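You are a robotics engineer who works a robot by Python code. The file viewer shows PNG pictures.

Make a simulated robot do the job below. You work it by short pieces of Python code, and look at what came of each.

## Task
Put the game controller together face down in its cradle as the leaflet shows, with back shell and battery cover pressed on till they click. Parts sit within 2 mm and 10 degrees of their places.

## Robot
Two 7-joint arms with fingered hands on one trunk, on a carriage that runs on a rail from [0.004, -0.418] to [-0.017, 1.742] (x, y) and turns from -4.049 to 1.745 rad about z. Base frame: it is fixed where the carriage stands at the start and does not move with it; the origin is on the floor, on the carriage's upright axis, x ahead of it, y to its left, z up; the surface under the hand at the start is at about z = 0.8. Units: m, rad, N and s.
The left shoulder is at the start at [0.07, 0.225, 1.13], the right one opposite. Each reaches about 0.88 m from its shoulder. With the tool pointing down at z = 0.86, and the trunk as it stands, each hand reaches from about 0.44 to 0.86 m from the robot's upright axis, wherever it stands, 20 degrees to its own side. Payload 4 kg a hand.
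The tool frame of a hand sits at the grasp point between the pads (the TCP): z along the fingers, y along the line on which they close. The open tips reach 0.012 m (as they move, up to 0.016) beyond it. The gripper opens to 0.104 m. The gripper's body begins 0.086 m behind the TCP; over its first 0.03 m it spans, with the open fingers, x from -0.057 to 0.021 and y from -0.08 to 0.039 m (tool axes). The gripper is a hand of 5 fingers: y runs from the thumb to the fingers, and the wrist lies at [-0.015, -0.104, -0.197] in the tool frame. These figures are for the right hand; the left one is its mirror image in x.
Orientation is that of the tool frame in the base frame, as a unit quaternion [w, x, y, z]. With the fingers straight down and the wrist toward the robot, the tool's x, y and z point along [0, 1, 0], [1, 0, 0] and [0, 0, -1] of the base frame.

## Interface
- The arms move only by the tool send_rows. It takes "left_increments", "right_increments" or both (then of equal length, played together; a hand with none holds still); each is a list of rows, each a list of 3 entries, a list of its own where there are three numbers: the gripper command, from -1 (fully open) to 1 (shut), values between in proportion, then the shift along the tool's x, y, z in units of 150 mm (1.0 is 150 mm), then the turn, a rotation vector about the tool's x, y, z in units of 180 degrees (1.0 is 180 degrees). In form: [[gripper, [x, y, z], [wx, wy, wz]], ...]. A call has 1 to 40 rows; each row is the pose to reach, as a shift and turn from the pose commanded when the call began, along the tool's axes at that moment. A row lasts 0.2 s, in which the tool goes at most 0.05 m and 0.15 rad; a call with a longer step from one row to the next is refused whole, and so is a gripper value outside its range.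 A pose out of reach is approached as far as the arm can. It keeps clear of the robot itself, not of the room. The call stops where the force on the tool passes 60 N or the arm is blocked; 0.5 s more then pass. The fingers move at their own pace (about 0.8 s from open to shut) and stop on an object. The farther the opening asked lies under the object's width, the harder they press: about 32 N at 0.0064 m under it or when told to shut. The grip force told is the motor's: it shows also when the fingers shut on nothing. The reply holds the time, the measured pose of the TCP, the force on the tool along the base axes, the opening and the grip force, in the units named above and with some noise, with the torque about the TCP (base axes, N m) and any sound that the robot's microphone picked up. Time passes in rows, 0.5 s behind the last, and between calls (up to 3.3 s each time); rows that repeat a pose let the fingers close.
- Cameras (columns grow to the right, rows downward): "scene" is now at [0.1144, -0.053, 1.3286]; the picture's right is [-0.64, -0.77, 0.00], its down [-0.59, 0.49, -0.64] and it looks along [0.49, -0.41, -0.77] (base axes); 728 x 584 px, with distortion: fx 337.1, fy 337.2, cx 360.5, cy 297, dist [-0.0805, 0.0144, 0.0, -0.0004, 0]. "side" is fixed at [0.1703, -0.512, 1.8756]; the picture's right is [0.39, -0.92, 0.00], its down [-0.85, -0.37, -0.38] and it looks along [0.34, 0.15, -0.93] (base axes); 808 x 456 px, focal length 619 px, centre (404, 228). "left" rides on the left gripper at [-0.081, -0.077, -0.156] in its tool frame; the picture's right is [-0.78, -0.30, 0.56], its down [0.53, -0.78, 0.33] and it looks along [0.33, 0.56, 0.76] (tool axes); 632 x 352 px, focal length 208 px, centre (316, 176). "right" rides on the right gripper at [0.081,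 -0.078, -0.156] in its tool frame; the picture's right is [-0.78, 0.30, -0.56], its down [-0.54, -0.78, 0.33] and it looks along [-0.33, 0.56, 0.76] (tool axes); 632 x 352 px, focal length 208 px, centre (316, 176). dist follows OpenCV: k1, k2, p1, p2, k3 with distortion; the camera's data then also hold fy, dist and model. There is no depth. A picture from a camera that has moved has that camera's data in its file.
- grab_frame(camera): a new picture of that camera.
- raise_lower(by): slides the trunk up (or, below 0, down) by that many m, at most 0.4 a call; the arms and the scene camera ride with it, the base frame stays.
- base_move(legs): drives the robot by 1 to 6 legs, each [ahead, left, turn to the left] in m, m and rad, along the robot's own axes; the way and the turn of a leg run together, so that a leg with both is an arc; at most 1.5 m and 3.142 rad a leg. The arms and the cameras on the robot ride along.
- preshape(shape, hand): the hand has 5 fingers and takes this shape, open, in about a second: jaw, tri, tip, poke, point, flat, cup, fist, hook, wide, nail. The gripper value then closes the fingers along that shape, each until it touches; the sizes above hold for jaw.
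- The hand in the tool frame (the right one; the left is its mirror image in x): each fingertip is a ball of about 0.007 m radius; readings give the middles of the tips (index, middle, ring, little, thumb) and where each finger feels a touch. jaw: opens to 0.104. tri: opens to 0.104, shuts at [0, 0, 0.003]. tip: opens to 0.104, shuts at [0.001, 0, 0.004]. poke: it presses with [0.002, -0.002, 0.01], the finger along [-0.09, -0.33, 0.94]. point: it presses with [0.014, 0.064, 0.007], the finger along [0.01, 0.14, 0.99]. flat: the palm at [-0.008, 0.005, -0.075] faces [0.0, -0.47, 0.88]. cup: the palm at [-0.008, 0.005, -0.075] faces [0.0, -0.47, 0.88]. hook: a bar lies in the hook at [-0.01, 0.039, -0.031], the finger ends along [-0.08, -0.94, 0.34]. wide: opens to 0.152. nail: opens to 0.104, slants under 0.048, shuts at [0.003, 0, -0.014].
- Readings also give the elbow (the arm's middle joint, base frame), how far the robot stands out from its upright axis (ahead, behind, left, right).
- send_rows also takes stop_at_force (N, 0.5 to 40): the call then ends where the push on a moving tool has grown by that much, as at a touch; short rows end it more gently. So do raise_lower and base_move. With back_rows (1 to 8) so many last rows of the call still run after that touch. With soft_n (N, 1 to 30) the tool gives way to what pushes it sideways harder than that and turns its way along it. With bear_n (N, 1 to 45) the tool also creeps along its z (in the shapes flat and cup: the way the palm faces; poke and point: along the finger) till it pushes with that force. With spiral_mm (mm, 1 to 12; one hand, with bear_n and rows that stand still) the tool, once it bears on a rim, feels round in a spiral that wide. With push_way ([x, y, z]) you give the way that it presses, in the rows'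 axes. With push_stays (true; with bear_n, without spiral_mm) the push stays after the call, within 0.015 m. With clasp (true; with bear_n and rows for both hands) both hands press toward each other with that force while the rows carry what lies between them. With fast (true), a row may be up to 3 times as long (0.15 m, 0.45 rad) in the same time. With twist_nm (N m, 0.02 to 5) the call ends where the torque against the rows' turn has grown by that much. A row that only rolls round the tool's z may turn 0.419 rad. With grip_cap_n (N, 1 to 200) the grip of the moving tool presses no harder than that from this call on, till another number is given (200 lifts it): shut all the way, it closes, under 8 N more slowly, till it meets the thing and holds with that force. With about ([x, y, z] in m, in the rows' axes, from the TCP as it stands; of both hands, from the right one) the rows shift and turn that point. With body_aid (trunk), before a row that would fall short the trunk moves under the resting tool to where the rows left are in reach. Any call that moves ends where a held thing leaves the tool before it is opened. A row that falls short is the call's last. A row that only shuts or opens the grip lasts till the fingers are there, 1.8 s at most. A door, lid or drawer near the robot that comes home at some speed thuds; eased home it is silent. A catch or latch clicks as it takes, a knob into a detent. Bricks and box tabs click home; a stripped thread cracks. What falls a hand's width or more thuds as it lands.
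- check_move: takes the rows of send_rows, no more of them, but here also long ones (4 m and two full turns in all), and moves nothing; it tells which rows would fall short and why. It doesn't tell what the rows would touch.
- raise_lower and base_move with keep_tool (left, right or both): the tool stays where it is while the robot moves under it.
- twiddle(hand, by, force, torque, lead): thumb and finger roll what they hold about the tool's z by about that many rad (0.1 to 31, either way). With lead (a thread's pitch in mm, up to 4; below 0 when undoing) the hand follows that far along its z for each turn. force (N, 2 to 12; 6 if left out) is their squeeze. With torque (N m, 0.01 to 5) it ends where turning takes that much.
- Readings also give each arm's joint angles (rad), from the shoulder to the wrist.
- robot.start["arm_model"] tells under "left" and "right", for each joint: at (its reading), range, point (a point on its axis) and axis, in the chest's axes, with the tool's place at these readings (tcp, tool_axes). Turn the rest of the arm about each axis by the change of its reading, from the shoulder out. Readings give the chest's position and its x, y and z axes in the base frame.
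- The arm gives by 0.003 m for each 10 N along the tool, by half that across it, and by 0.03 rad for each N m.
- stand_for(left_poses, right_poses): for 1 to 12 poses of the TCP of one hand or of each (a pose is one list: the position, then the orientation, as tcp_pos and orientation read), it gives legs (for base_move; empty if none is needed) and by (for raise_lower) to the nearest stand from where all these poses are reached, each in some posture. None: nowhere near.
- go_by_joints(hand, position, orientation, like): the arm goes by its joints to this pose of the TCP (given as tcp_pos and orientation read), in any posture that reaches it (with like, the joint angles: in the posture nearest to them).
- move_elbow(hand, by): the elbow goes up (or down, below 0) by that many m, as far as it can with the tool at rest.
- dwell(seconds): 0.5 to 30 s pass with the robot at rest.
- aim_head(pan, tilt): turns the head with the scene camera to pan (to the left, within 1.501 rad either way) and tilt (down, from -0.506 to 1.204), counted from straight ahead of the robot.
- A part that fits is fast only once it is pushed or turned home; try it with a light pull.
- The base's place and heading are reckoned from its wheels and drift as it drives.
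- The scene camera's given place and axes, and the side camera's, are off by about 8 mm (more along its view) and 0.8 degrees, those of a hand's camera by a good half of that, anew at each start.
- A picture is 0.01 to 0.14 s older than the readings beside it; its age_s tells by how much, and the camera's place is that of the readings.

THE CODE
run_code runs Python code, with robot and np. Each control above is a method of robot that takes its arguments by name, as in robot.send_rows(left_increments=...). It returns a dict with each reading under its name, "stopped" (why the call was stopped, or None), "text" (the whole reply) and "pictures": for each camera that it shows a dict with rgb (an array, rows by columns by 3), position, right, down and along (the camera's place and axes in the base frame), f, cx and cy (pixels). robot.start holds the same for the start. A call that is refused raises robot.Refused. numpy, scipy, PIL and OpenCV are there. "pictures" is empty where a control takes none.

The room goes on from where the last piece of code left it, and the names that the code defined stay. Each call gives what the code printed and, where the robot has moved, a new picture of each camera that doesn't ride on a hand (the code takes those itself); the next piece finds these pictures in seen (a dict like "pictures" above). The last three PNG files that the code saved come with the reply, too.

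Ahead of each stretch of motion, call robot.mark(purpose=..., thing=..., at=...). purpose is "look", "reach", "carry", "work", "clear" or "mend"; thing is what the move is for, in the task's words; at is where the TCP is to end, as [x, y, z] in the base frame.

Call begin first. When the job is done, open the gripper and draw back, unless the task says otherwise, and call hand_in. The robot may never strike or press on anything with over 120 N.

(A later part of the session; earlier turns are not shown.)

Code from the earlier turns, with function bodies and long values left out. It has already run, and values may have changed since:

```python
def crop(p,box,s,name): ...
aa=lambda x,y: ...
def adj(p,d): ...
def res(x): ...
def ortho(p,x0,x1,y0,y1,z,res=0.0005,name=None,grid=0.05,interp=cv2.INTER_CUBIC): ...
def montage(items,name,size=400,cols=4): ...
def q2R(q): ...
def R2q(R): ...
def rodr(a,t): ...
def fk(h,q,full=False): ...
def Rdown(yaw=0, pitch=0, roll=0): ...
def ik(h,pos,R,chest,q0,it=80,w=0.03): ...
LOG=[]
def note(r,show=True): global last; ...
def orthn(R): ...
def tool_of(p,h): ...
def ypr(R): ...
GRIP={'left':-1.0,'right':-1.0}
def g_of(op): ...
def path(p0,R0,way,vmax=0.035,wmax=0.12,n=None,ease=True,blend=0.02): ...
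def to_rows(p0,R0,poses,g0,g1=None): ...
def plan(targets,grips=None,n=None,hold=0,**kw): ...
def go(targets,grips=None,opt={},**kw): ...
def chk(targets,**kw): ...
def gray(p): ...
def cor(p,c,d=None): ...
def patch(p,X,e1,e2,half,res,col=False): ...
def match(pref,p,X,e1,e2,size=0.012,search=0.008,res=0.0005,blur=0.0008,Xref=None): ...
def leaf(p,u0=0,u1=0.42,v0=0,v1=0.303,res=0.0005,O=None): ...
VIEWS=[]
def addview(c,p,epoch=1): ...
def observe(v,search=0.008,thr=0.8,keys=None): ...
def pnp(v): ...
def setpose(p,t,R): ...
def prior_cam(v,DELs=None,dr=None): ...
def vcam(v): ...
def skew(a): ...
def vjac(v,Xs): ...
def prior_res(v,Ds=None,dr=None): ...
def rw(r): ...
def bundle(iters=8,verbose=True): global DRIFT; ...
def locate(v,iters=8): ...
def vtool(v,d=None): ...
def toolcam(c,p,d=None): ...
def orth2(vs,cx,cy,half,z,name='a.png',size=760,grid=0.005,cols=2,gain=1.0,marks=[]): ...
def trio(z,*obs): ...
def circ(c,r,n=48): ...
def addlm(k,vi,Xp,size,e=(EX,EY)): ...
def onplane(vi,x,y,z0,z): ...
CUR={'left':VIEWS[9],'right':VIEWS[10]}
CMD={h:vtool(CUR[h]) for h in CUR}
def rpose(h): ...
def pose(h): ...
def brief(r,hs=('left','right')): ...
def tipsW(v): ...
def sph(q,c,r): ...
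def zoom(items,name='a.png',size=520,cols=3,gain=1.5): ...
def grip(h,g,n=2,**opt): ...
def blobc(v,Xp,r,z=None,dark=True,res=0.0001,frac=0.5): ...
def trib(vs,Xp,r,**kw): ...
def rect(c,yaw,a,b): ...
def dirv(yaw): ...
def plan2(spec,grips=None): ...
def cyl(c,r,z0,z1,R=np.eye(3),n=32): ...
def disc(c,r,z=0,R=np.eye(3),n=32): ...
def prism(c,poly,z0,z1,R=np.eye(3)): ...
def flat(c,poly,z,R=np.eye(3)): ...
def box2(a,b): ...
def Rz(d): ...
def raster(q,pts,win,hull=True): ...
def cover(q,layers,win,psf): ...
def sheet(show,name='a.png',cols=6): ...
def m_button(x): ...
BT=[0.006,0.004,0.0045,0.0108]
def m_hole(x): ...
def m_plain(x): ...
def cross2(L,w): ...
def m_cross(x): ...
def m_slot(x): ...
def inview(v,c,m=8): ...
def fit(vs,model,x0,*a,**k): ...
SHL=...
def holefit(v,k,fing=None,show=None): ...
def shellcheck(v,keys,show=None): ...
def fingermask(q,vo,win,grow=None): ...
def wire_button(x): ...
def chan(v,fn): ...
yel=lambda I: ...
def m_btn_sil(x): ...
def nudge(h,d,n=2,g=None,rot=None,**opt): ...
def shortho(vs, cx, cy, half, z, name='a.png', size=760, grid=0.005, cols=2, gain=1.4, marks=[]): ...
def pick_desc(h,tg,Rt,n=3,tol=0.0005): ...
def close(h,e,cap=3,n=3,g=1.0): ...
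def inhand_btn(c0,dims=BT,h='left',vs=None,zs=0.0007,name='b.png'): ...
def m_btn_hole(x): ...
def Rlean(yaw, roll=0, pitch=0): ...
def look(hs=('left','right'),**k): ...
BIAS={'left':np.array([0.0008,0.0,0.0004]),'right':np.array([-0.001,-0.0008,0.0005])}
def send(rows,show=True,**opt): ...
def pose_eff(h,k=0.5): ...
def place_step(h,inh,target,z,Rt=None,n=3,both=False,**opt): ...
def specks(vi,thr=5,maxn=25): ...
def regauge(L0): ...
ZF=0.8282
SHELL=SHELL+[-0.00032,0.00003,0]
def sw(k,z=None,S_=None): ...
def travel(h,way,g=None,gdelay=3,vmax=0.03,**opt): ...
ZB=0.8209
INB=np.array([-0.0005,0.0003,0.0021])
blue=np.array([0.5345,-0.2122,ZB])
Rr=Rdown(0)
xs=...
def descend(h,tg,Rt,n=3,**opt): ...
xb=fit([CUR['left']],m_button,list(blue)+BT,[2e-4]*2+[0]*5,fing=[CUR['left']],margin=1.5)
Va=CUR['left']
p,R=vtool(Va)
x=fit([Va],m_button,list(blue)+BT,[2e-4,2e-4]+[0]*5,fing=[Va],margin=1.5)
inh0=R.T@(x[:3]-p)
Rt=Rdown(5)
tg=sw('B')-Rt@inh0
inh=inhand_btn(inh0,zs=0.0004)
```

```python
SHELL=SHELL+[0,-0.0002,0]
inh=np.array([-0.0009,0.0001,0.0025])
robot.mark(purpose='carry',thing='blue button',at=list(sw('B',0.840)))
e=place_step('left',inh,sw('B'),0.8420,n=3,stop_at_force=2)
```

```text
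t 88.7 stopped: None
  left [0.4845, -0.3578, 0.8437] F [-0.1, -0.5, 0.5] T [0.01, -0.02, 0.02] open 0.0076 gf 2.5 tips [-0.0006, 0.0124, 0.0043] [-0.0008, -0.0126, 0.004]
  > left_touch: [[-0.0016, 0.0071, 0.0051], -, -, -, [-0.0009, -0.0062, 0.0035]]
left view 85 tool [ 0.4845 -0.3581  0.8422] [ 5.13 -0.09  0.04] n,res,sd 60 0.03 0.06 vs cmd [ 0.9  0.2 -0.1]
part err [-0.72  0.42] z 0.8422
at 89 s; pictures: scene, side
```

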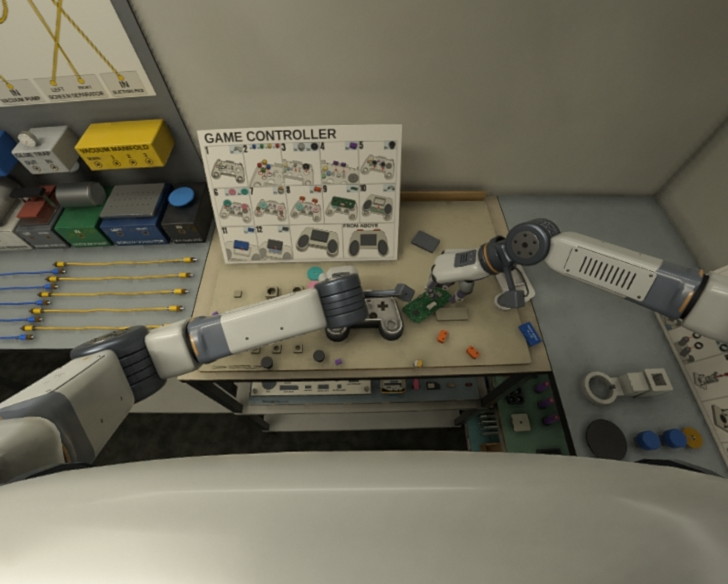

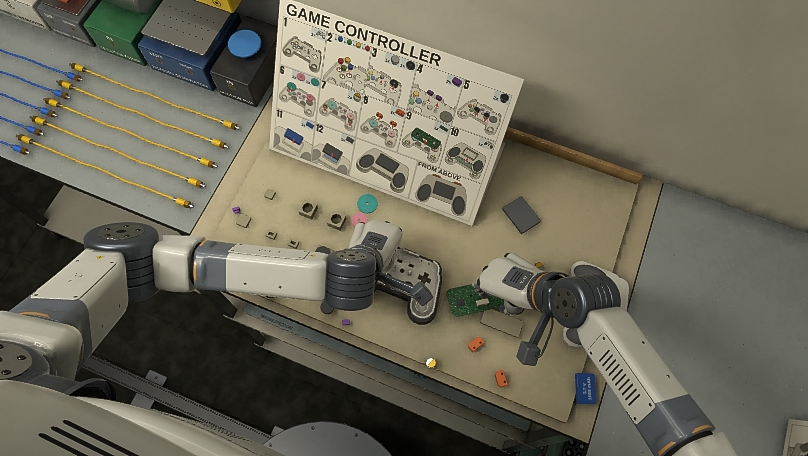

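```python
def final(h,e,dz,k=0.65,n=3,f=2):
    p,R=pose(h); d=np.r_[e[:2]*k,0]
    r=send({h+'_increments':to_rows(p,R,[(p+d+[0,0,-dz*i/(n-1)],R) for i in range(n)],GRIP[h])},stop_at_force=f)
    look(n=6); return r
r=final('left',e,0.0022)
shellcheck(CUR['left'],['H','D','S1','S2'])
ih=inhand_btn(inh,zs=0.0004); p,R=vtool(CUR['left']); print((p+R@ih-sw('B'))*1000,(p+R@inh-sw('B'))*1000)
```

```text
t 89.8 stopped: None
  left [0.4838, -0.3586, 0.8411] F [0.7, -1.3, -0.7] T [-0.01, 0.0, 0.02] open 0.0083 gf 3.6 tips [-0.0006, 0.0124, 0.0043] [-0.0008, -0.0126, 0.004]
  > left_touch: [[-0.0018, 0.0069, 0.0043], -, -, -, [-0.0006, -0.0061, 0.0028]]
left view 86 tool [ 0.4846 -0.3583  0.8404] [ 5.11 -0.12  0.02] n,res,sd 57 0.03 0.06 vs cmd [ 1.5 -0.2  0.3]
right view 87 tool [ 0.4829 -0.555   0.865 ] [75.22 -0.27  0.15] n,res,sd 75 0.03 0.08 vs cmd [-0.6 -1.   1. ]
left {'H': [-0.23, -0.09], 'D': [-0.09, 0.02], 'S1': [-0.14, 0.14], 'S2': [-0.24, 0.14]}
fit [0.48388, -0.35905, 0.8379, 0.006, 0.004, 0.0045, 0.0108, 0.0, 0.0] sd [0.22, 0.24, 0.33, 0.0, 0.0, 0.0, 0.0, 0.0, 0.0] rms [np.float64(6.0), np.float64(8.4)]
in hand [-0.0007 -0.0008  0.0025]
[-0.1283 -0.4488  9.6991] [ 0.7773 -0.5699  9.7097]
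at 90 s; pictures: scene, side, a.png
```

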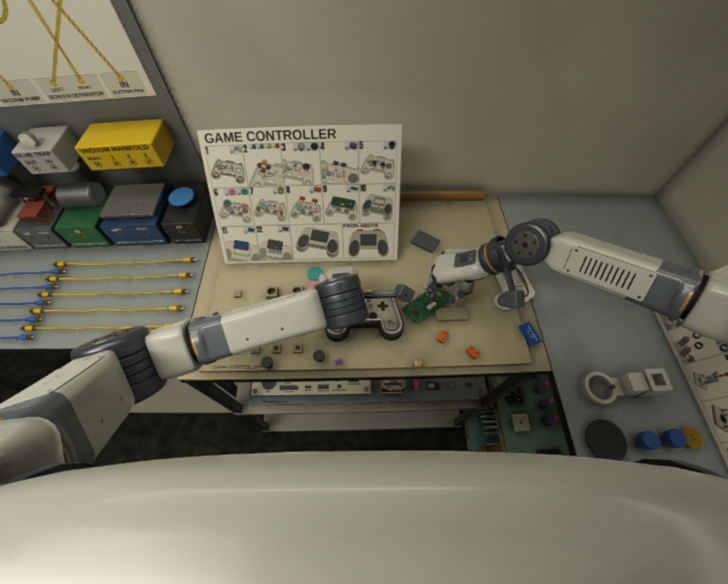

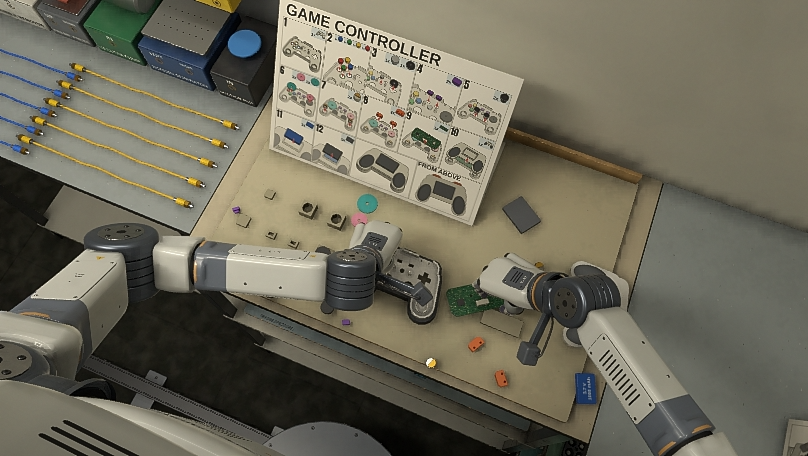

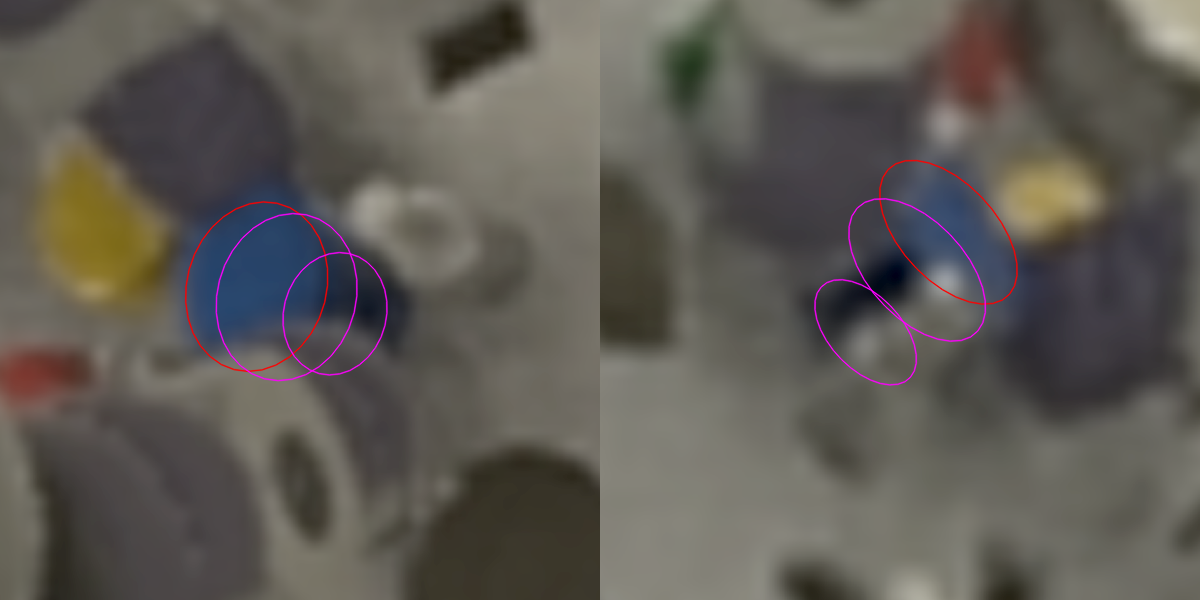

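```python
def release(h,op,up=0.004,n=3,**opt):
    p,R=pose(h)
    return send({h+'_increments':to_rows(p,R,[(p+[0,0,up*(i/(n-1))**1.5],R) for i in range(n)],g_of(op))},**opt)
robot.mark(purpose='clear',thing='blue button',at=list(sw('B',0.845)))
r=release('left',0.018)
look(n=6)
x0=np.array(list(sw('B',ZF+0.0048))+BT+[0,0]); w,b=wire_button(x0)
zoom([(v,sw('B',0.834),0.03,w[:2]) for v in (CUR['left'],CUR['right'])],size=700,cols=2,gain=1.5)
sh=[]
xh=fit([VIEWS[0],VIEWS[1],VIEWS[37]],m_button,[0.3785,-0.0465,0.8195,0.005,0.004,0.0035,0.0095],[2e-4]*4+[0]*3,show=sh,iters=12)
xd=fit([VIEWS[i] for i in (36,33,47,79,32,37,9)],lambda x:[cyl(x[:3],x[3],-x[4],0),disc(x[:3],x[3])],[0.457,-0.2435,0.8235,0.0148,0.003],[2e-4]*5,show=sh,iters=12,margin=1.0)
sheet(sh,'b.png',5)
```

```text
t 91.2 stopped: None
  left [0.4825, -0.3567, 0.8456] F [0.8, 0.5, 0.1] T [0.02, -0.01, 0.0] open 0.0177 gf 0.0 tips [-0.0003, 0.0172, 0.0047] [-0.0004, -0.0172, 0.0029]
left view 88 tool [ 0.4839 -0.3582  0.8446] [ 5.11 -0.09  0.03] n,res,sd 60 0.04 0.05 vs cmd [ 0.7 -0.2  0.6]
right view 89 tool [ 0.483  -0.5549  0.865 ] [75.23 -0.28  0.14] n,res,sd 75 0.03 0.07 vs cmd [-0.6 -0.9  1. ]
fit [0.37914, -0.04856, 0.82053, 0.00466, 0.004, 0.0035, 0.0095] sd [0.12, 0.13, 0.25, 0.05, 0.0, 0.0, 0.0] rms [np.float64(7.1), np.float64(4.2), np.float64(6.1)]
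fit [0.45759, -0.24284, 0.82281, 0.01432, 0.00396] sd [0.02, 0.02, 0.05, 0.01, 0.09] rms [np.float64(2.6), np.float64(2.6), np.float64(2.6), np.float64(2.8), np.float64(5.3), np.float64(5.0), np.float64(3.9)]
at 91 s; pictures: scene, side, a.png, b.png
```

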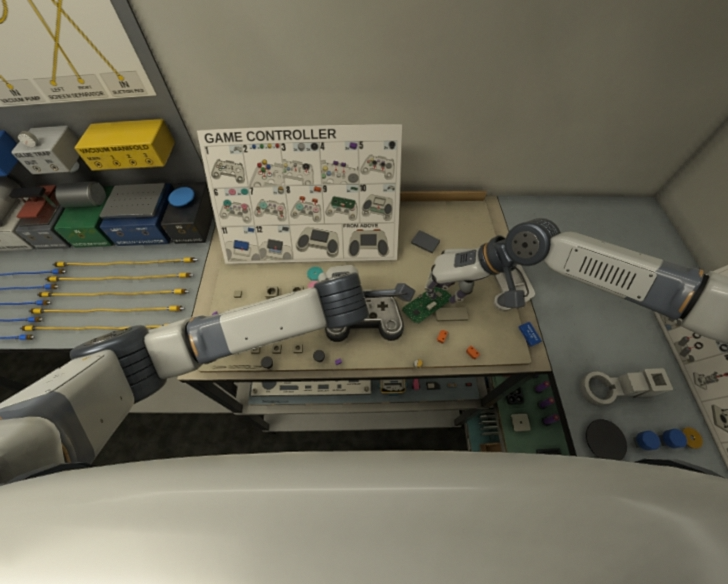

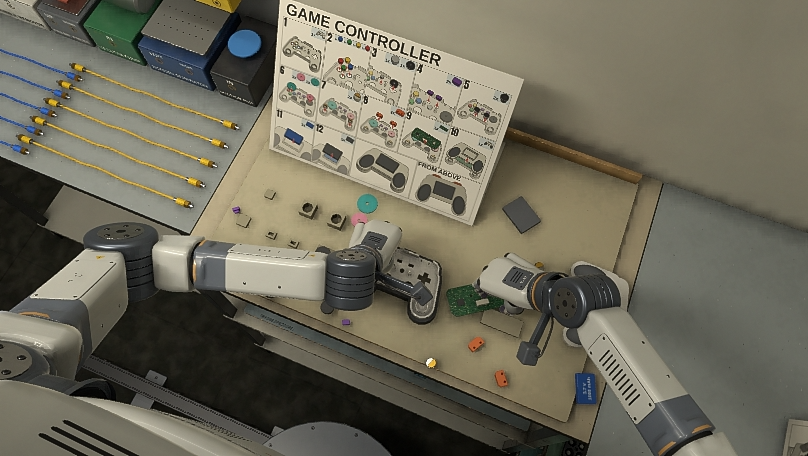

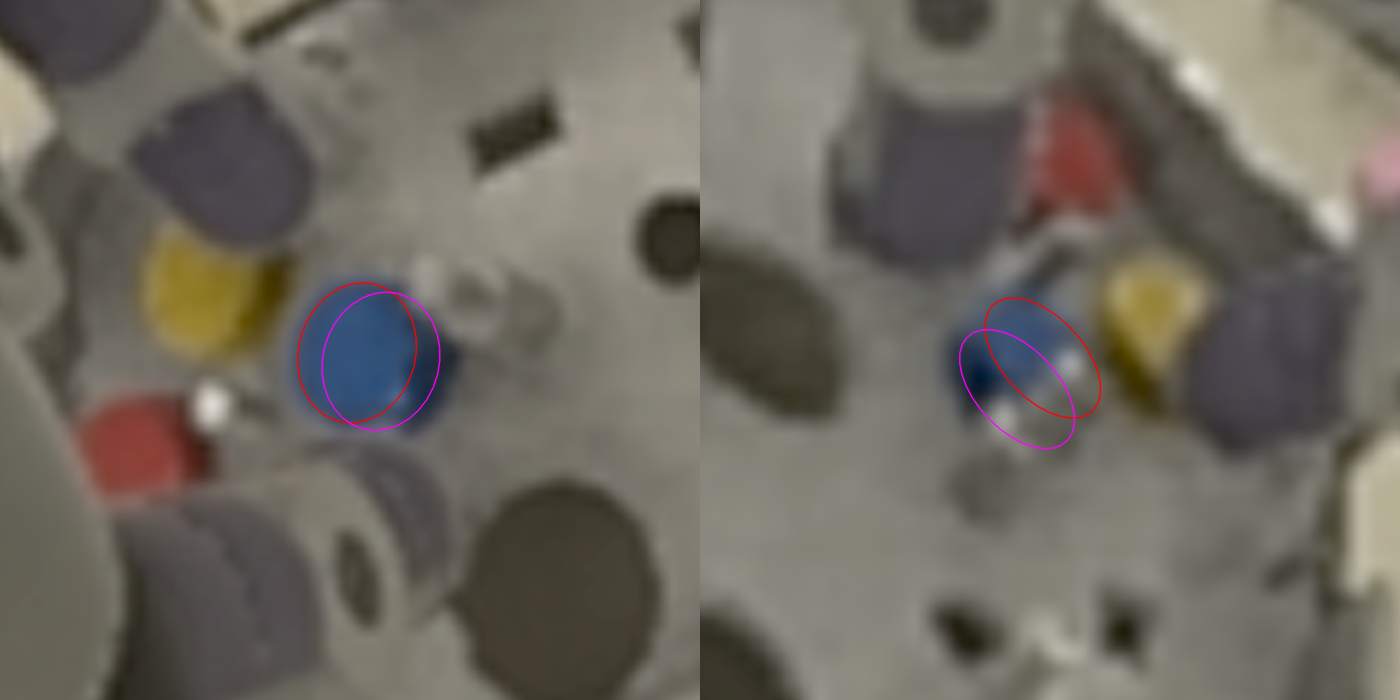

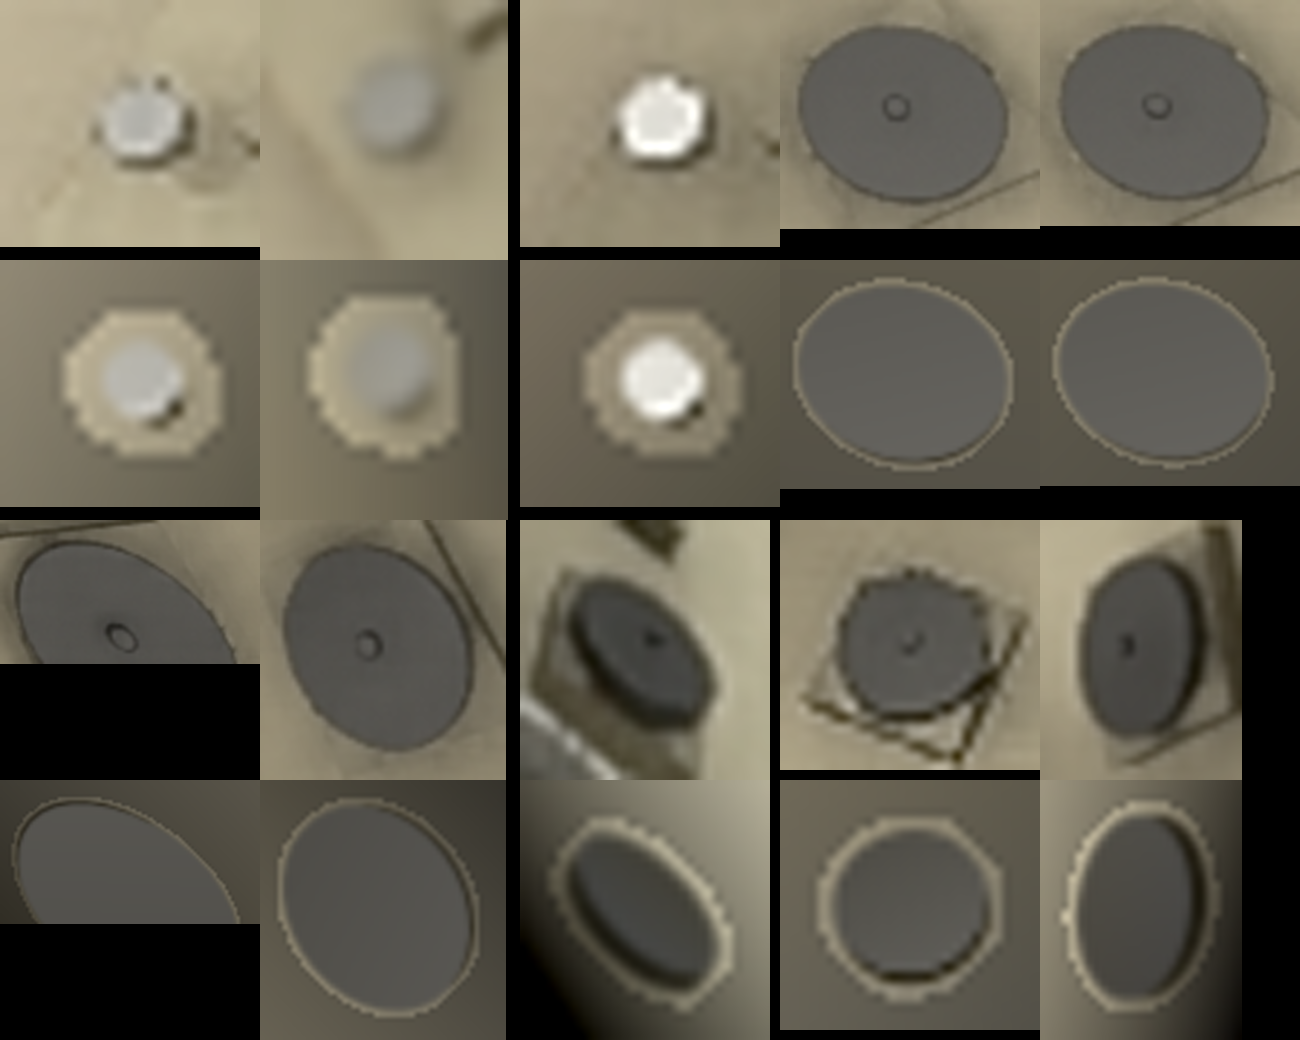

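```python
home=np.array([0.379,-0.0486,0.8205]); Rr=Rdown(5); tg=home-Rr@INB
p,R=pose('left')
robot.mark(purpose='reach',thing='grey home button',at=tg.tolist())
r=travel('left',[(p+[0,0,0.02],R),(p+[-0.01,0.03,0.035],R),(tg+[0.01,-0.03,0.042],Rr),(tg+[0,0,0.018],Rr)],g=g_of(0.018),vmax=0.04)
print(r['left_elbow'],r['left_joint angles'])
look(n=8)
sh=[]
xh=fit([CUR['left'],VIEWS[37]],m_button,[0.37914,-0.04856,0.8205,0.005,0.004,0.0035,0.0105],[2e-4]*4+[0,2e-4,0],show=sh,iters=12,fing=[CUR['left']])
sheet(sh,'b.png',2)
crop(CUR['left']['p'],(0,0,632,352),2.4,'a.png');
zoom([(CUR['left'],home,0.025,wire_button(xh)[0]),(CUR['left'],(0.474,-0.055,0.815),0.02,[]),(CUR['right'],sw('C'),0.035,[])],'c.png',size=560,cols=3,gain=1.4)
```

```text
t 93.7 stopped: None
  left [0.3767, -0.0477, 0.8405] F [0.9, -0.6, 0.1] T [0.01, -0.02, 0.0] open 0.0177 gf 0.1 tips [-0.0003, 0.0172, 0.0047] [-0.0004, -0.0172, 0.0029]
[0.1121, 0.1731, 1.2155] [0.34, 1.361, -1.243, 2.168, 0.021, -0.853, 1.567]
left view 90 tool [ 0.3765 -0.0479  0.8405] [ 5.08 -0.03 -0.06] n,res,sd 17 0.27 0.17 vs cmd [-1.1  0.3  1. ]
right view 91 tool [ 0.4828 -0.5549  0.8649] [75.21 -0.28  0.15] n,res,sd 83 0.03 0.07 vs cmd [-0.7 -0.9  0.9]
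fit [0.3791, -0.04862, 0.82128, 0.00477, 0.004, 0.00512, 0.0105] sd [0.1, 0.16, 0.29, 0.05, 0.0, 0.09, 0.0] rms [np.float64(4.8), np.float64(5.7)]
at 94 s; pictures: scene, side, b.png, a.png, c.png
```

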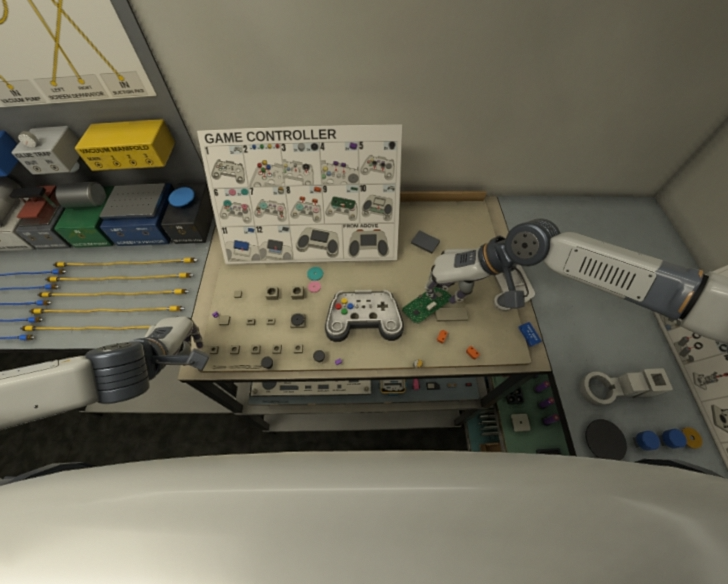

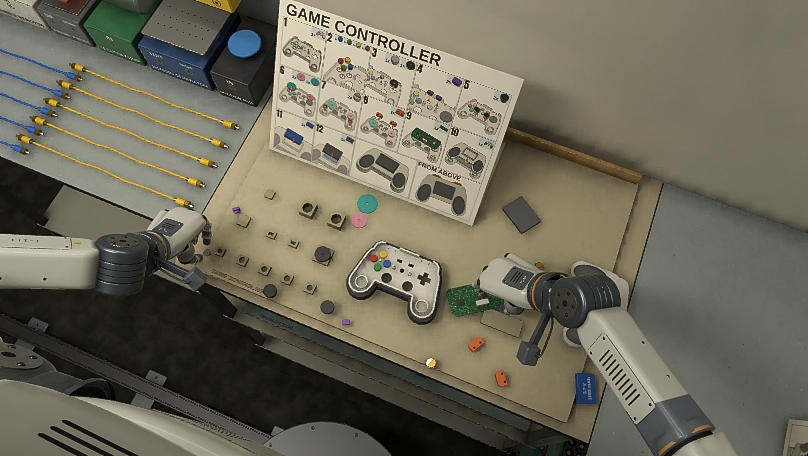

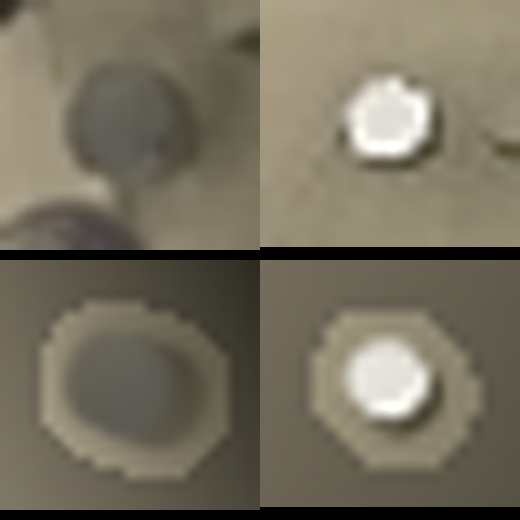

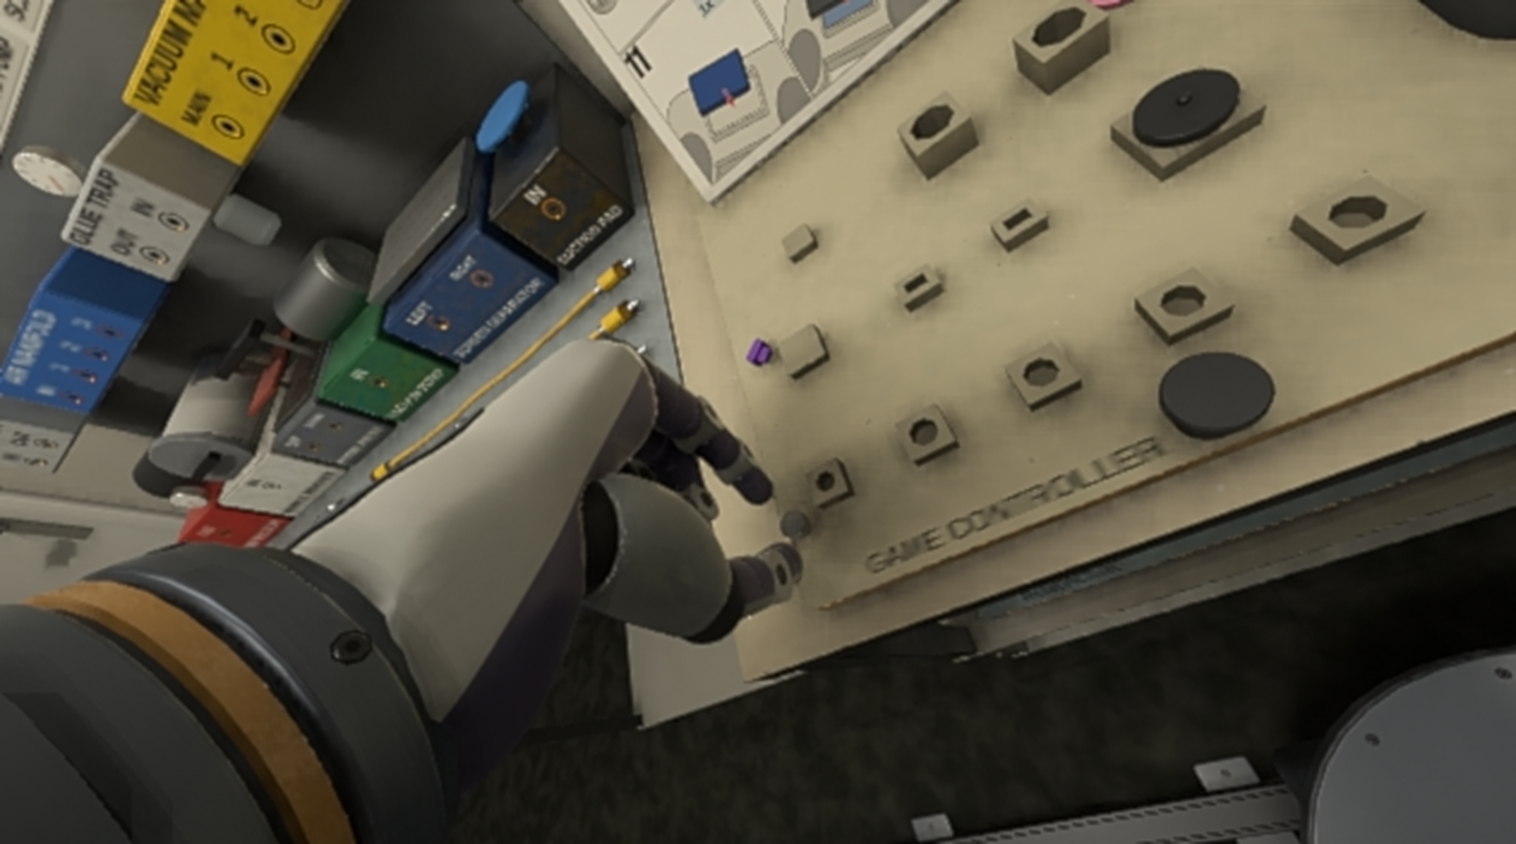

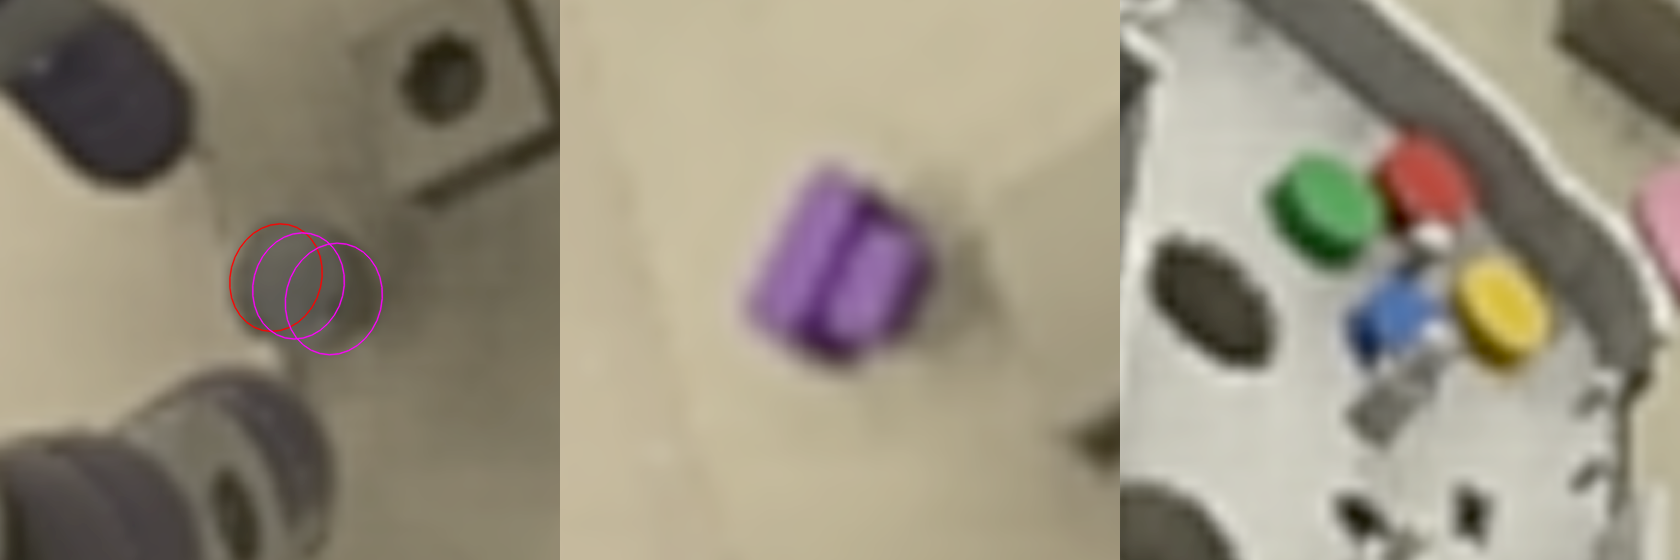

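```python
sh=[]
xh=fit([CUR['left']],m_button,[0.3791,-0.0486,0.8209,0.0054,0.0048,0.0035,0.0108],[2e-4,2e-4,0,2e-4,0,0,0],show=sh,iters=12,fing=[CUR['left']])
x2=fit([VIEWS[37],VIEWS[0]],m_button,xh,[2e-4,2e-4,0,2e-4,0,0,0],show=sh,iters=12)
HT=list(xh[3:7]); home=xh[:3].copy(); tg=home-Rr@INB
e=descend('left',tg,Rr,n=4,stop_at_force=2)
xh=fit([CUR['left']],m_button,xh,[2e-4,2e-4,0,2e-4,0,0,0],show=sh,fing=[CUR['left']]); p,R=vtool(CUR['left']); print(R.T@(xh[:3]-p))
sheet(sh,'b.png',4)
zoom([(CUR['left'],home,0.025,wire_button(xh)[0])],size=560,cols=1,gain=1.4)
```

```text
fit [0.37856, -0.04943, 0.8209, 0.00579, 0.0048, 0.0035, 0.0108] sd [0.11, 0.09, 0.0, 0.08, 0.0, 0.0, 0.0] rms [np.float64(4.3)]
fit [0.37887, -0.04942, 0.8209, 0.00575, 0.0048, 0.0035, 0.0108] sd [0.07, 0.05, 0.0, 0.04, 0.0, 0.0, 0.0] rms [np.float64(6.0), np.float64(6.7)]
t 94.9 stopped: None
  left [0.3772, -0.048, 0.8234] F [0.7, -0.6, 0.2] T [-0.02, 0.02, 0.01] open 0.0177 gf 0.1 tips [-0.0003, 0.0172, 0.0047] [-0.0004, -0.0172, 0.0029]
left view 92 tool [ 0.3776 -0.0492  0.8225] [ 5.16 -0.03 -0.01] n,res,sd 16 0.29 0.15 vs cmd [-0.7  0.1  0.2]
err [0.56 0.19 0.49]
fit [0.37985, -0.05145, 0.8209, 0.00769, 0.0048, 0.0035, 0.0108] sd [0.12, 0.15, 0.0, 0.12, 0.0, 0.0, 0.0] rms [np.float64(5.3)]
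[-0.0025  0.002   0.0016]
at 95 s; pictures: scene, side, b.png, a.png
```

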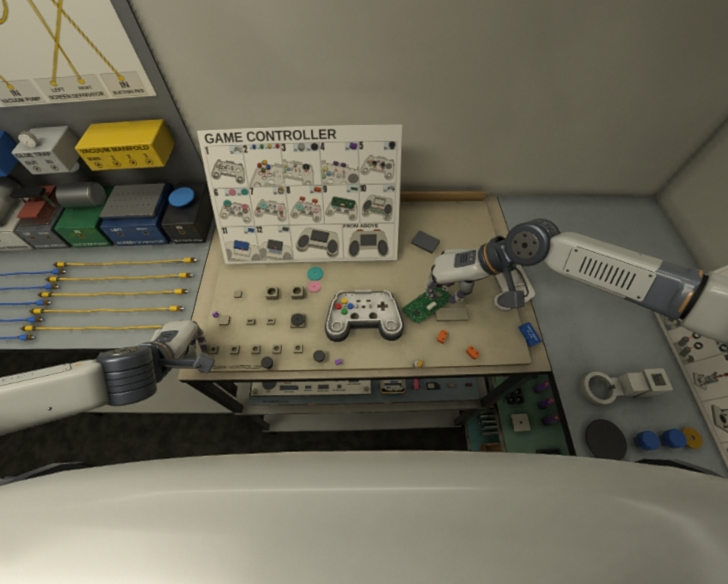

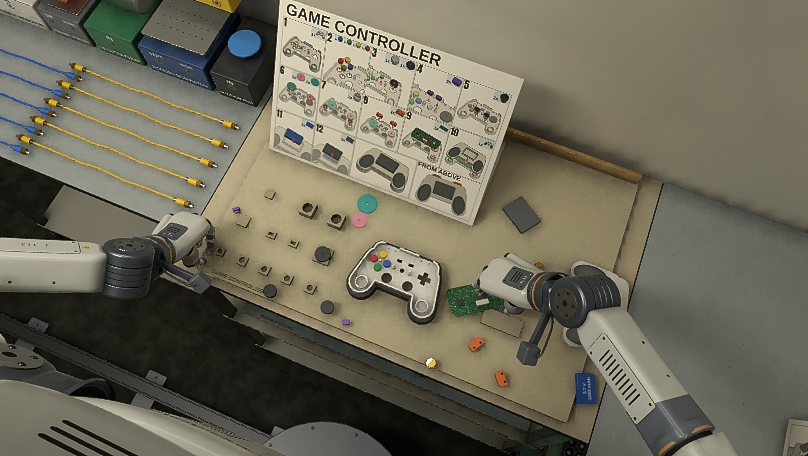

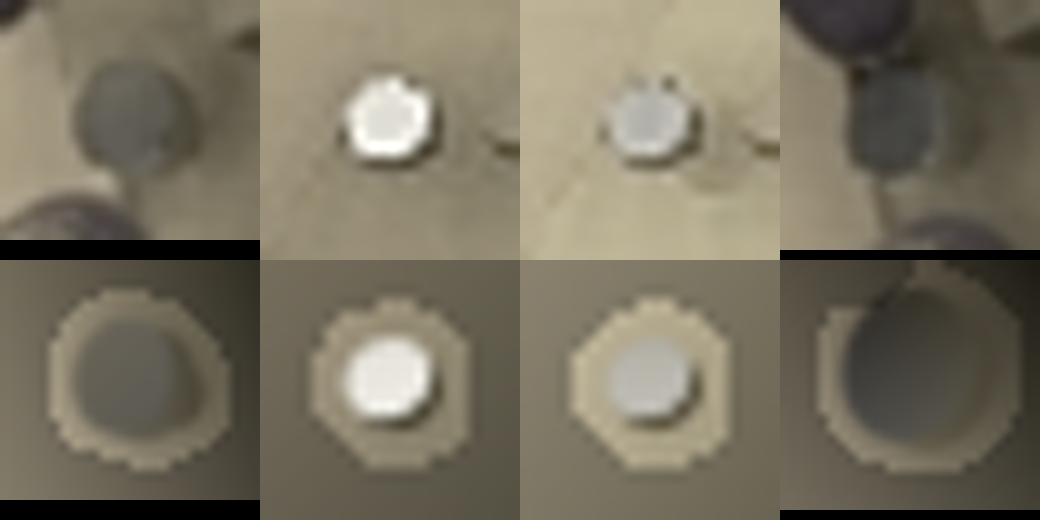

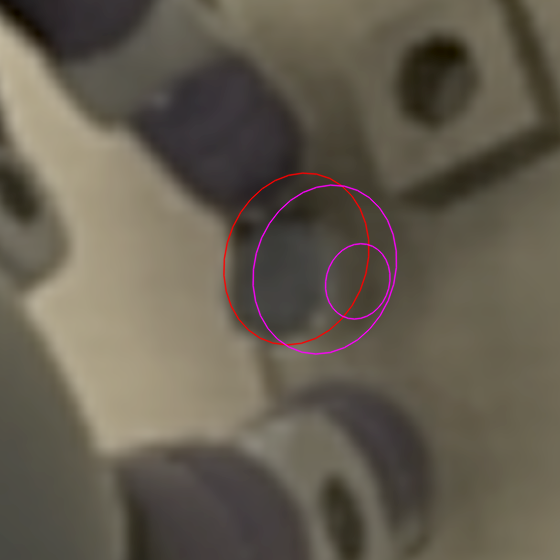

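```python
r=close('left',np.array([0.0002,0,0.0004]),n=3)
look(('left',),n=10); Va=CUR['left']; p,R=vtool(Va)
HT=[0.0058,0.0048,0.0035,0.0108]
inh0=R.T@(home-p); print('from before',inh0); inh0[1]=0
x=fit([Va],m_button,list(p+R@inh0)+HT,[2e-4,2e-4]+[0]*5,fing=[Va],margin=1.5,prior=[.0006]*2+[1]*5); print('fit',R.T@(x[:3]-p))
zoom([(Va,p-[0,0,0.005],0.02,ww) for ww in ([],wire_button(x)[0])],'b.png',size=500,cols=2,gain=1.8)
Rt=Rdown(2); tg=sw('H')-Rt@inh0; tg[2]=0.8470
robot.mark(purpose='carry',thing='grey home button',at=tg.tolist())
r=travel('left',[(p+[0,0,0.02],R),(p+[0.008,-0.02,0.047],R),(tg+[-0.004,0.02,0.022],Rt),(tg,Rt)],vmax=0.032)
look(n=12)
shellcheck(CUR['left'],['E2','D','S2']); shellcheck(CUR['right'],['D','S1','S2'])
inh=inhand_btn(inh0,dims=HT,zs=0.0004)
print((vtool(CUR['left'])[0]+vtool(CUR['left'])[1]@inh-sw('H'))*1000)
```

```text
t 96.4 stopped: None
  left [0.3776, -0.0496, 0.8237] F [0.9, 0.5, 0.0] T [0.01, 0.01, 0.01] open 0.0034 gf 2.5 tips [-0.0005, 0.0097, 0.0063] [-0.0003, -0.0125, 0.0032]
  > left_mean force: [-0.25, 0.1, 0.27]
  > left_touch: [[-0.0006, 0.0051, 0.0046], -, -, -, [0.0002, -0.0068, 0.0045]]
  > right_mean force: [-0.29, -0.03, -0.61]
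left view 93 tool [ 0.3785 -0.0493  0.8237] [ 5.14 -0.02  0.05] n,res,sd 16 0.31 0.16 vs cmd [-0.  -0.1  1. ]
from before [-0.0001  0.      0.0028]
fit [0.377, -0.04987, 0.8209, 0.0058, 0.0048, 0.0035, 0.0108] sd [0.16, 0.1, 0.0, 0.0, 0.0, 0.0, 0.0] rms [np.float64(3.2)]
fit [-0.0004 -0.0016  0.0028]
t 99.8 stopped: None
  left [0.4809, -0.3877, 0.8473] F [0.4, -0.1, 0.0] T [0.01, 0.01, 0.0] open 0.0031 gf 2.7 tips [-0.0005, 0.0097, 0.0063] [-0.0003, -0.0125, 0.0032]
  > left_touch: [[-0.001, 0.0053, 0.0054], -, -, -, [0.0, -0.0068, 0.0044]]
left view 94 tool [ 0.4818 -0.3873  0.8469] [ 2.04 -0.11  0.14] n,res,sd 65 0.03 0.06 vs cmd [-0.6  0.4  0.1]
right view 95 tool [ 0.483  -0.5549  0.865 ] [75.24 -0.27  0.13] n,res,sd 74 0.03 0.08 vs cmd [-0.5 -0.9  1. ]
left {'E2': [-0.21, -0.25], 'D': [-0.06, 0.14], 'S2': [-0.36, 0.16]}
right {'D': [0.05, 0.17], 'S1': [0.41, -0.59], 'S2': [-0.36, 0.31]}
fit [0.48024, -0.38771, 0.84404, 0.0058, 0.0048, 0.0035, 0.0108, 0.0, 0.0] sd [0.23, 0.21, 0.31, 0.0, 0.0, 0.0, 0.0, 0.0, 0.0] rms [np.float64(5.2), np.float64(7.8)]
in hand [-0.0003 -0.0016  0.0029]
[-3.0159 -0.0997 15.8351]
at 100 s; pictures: scene, side, b.png, a.png
```

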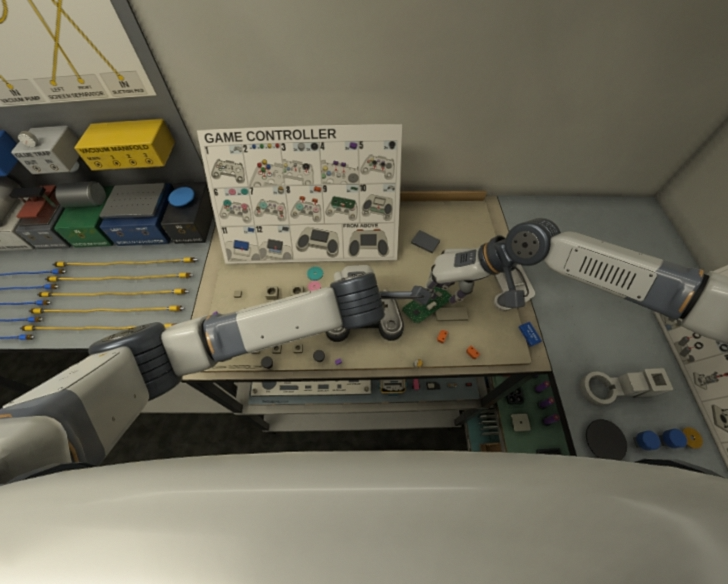

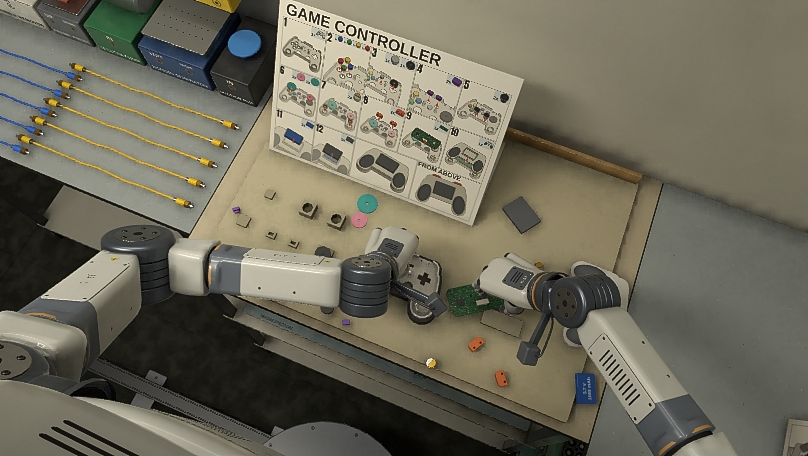

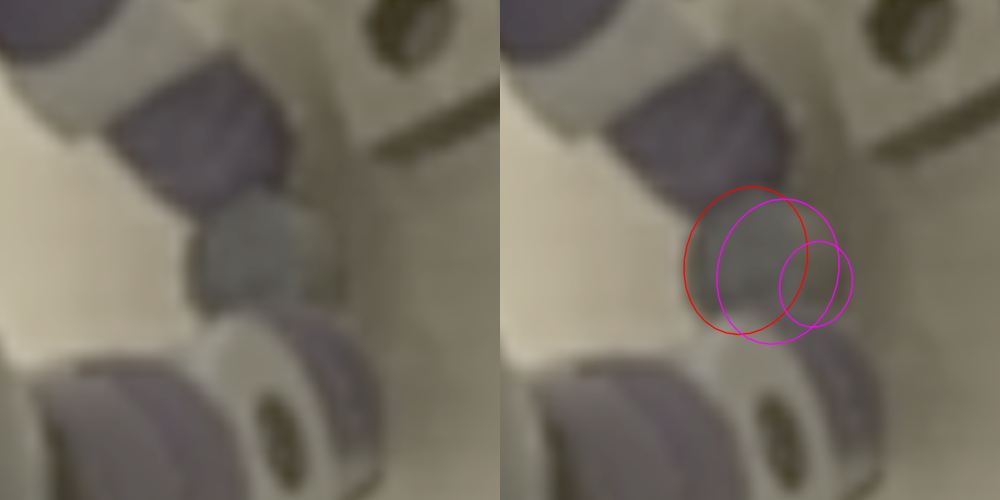

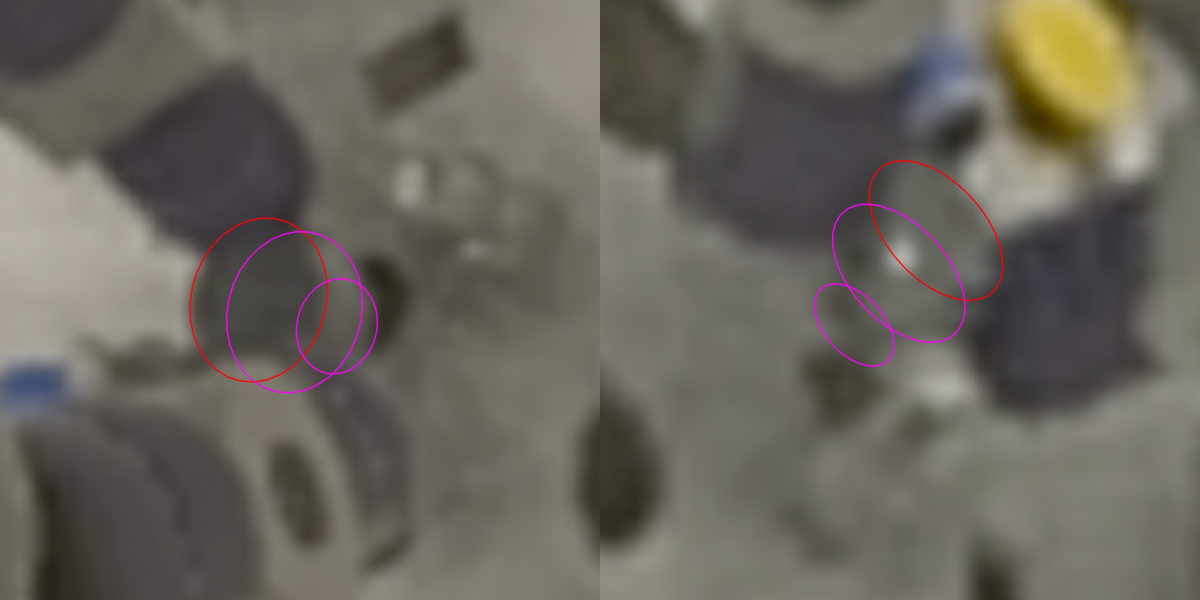

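```python
for rf in (0.005,0.0054,0.0058):
    d=[rf,0.0048,0.0035,0.0108]
    for vv,fi in (([VIEWS[90]],VIEWS[90]),([Va],Va),([CUR['left']],CUR['left']),([CUR['left'],CUR['right']],CUR['left'])):
        p,R=vtool(fi); c=home if fi is VIEWS[90] else p+R@np.array([-0.0003,-0.001,0.0028])
        x=fit(vv,m_button,list(c)+d,[2e-4,2e-4]+[0]*5,fing=[fi],margin=1.5,prior=[.001]*2+[1]*5); print(rf,(R.T@(x[:3]-p)*1000).round(2))
print([r_['left_touch'] for r_ in LOG[-2:]])
```

```text
fit [0.37844, -0.04864, 0.8209, 0.005, 0.0048, 0.0035, 0.0108] sd [0.11, 0.1, 0.0, 0.0, 0.0, 0.0, 0.0] rms [np.float64(4.6)]
0.005 [-0.86  1.88 19.65]
fit [0.37699, -0.04899, 0.82086, 0.005, 0.0048, 0.0035, 0.0108] sd [0.15, 0.11, 0.0, 0.0, 0.0, 0.0, 0.0] rms [np.float64(3.2)]
0.005 [ 0.47 -1.49  2.8 ]
fit [0.48084, -0.38762, 0.84415, 0.005, 0.0048, 0.0035, 0.0108] sd [0.2, 0.16, 0.0, 0.0, 0.0, 0.0, 0.0] rms [np.float64(5.4)]
0.005 [-0.25 -0.97  2.8 ]
fit [0.48082, -0.3876, 0.84415, 0.005, 0.0048, 0.0035, 0.0108] sd [0.17, 0.15, 0.0, 0.0, 0.0, 0.0, 0.0] rms [np.float64(5.4), np.float64(7.8)]
0.005 [-0.23 -0.99  2.8 ]
fit [0.37857, -0.04911, 0.8209, 0.0054, 0.0048, 0.0035, 0.0108] sd [0.1, 0.09, 0.0, 0.0, 0.0, 0.0, 0.0] rms [np.float64(4.2)]
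0.0054 [-1.34  1.96 19.65]
fit [0.37687, -0.04942, 0.82086, 0.0054, 0.0048, 0.0035, 0.0108] sd [0.15, 0.1, 0.0, 0.0, 0.0, 0.0, 0.0] rms [np.float64(3.1)]
0.0054 [ 0.06 -1.65  2.8 ]
fit [0.48044, -0.38782, 0.84415, 0.0054, 0.0048, 0.0035, 0.0108] sd [0.21, 0.12, 0.0, 0.0, 0.0, 0.0, 0.0] rms [np.float64(5.0)]
0.0054 [-0.43 -1.37  2.8 ]
fit [0.48045, -0.38778, 0.84415, 0.0054, 0.0048, 0.0035, 0.0108] sd [0.18, 0.12, 0.0, 0.0, 0.0, 0.0, 0.0] rms [np.float64(5.0), np.float64(7.8)]
0.0054 [-0.4  -1.36  2.8 ]
fit [0.37857, -0.04939, 0.8209, 0.0058, 0.0048, 0.0035, 0.0108] sd [0.12, 0.09, 0.0, 0.0, 0.0, 0.0, 0.0] rms [np.float64(4.2)]
0.0058 [-1.62  1.94 19.65]
fit [0.37686, -0.04984, 0.82086, 0.0058, 0.0048, 0.0035, 0.0108] sd [0.16, 0.1, 0.0, 0.0, 0.0, 0.0, 0.0] rms [np.float64(3.2)]
0.0058 [-0.37 -1.69  2.8 ]
fit [0.4799, -0.38764, 0.84415, 0.0058, 0.0048, 0.0035, 0.0108] sd [0.2, 0.11, 0.0, 0.0, 0.0, 0.0, 0.0] rms [np.float64(5.3)]
0.0058 [-0.23 -1.91  2.8 ]
fit [0.48007, -0.38771, 0.84415, 0.0058, 0.0048, 0.0035, 0.0108] sd [0.16, 0.11, 0.0, 0.0, 0.0, 0.0, 0.0] rms [np.float64(5.2), np.float64(7.7)]
0.0058 [-0.31 -1.74  2.8 ]
[[[-0.0006, 0.0051, 0.0046], None, None, None, [0.0002, -0.0068, 0.0045]], [[-0.001, 0.0053, 0.0054], None, None, None, [0.0, -0.0068, 0.0044]]]
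at 100 s; pictures: none, as the robot has not moved
```

```python
HT=[0.0054,0.0048,0.0035,0.0108]; inh=np.array([-0.0002,-0.0013,0.0028])
SHELL=SHELL+[-0.00015,0.0,0]
hh=sw('H')+[-0.0001,-0.0001,0]
robot.mark(purpose='carry',thing='grey home button',at=list(sw('H',0.842)))
e=place_step('left',inh,hh,0.8432,n=3,stop_at_force=2)
```

```text
t 100.8 stopped: None
  left [0.4844, -0.3873, 0.8441] F [-0.6, -0.1, 0.0] T [-0.03, -0.02, 0.0] open 0.0042 gf 2.9 tips [-0.0005, 0.0097, 0.0063] [-0.001, -0.013, 0.0035]
  > left_touch: [[-0.0017, 0.0056, 0.0052], -, -, -, [-0.0009, -0.0071, 0.0033]]
left view 96 tool [ 0.4841 -0.3873  0.8431] [ 2.   -0.18  0.08] n,res,sd 63 0.03 0.07 vs cmd [-0.2  0.4  0.2]
part err [ 0.17 -0.15] z 0.8431
at 101 s; pictures: scene, side
```

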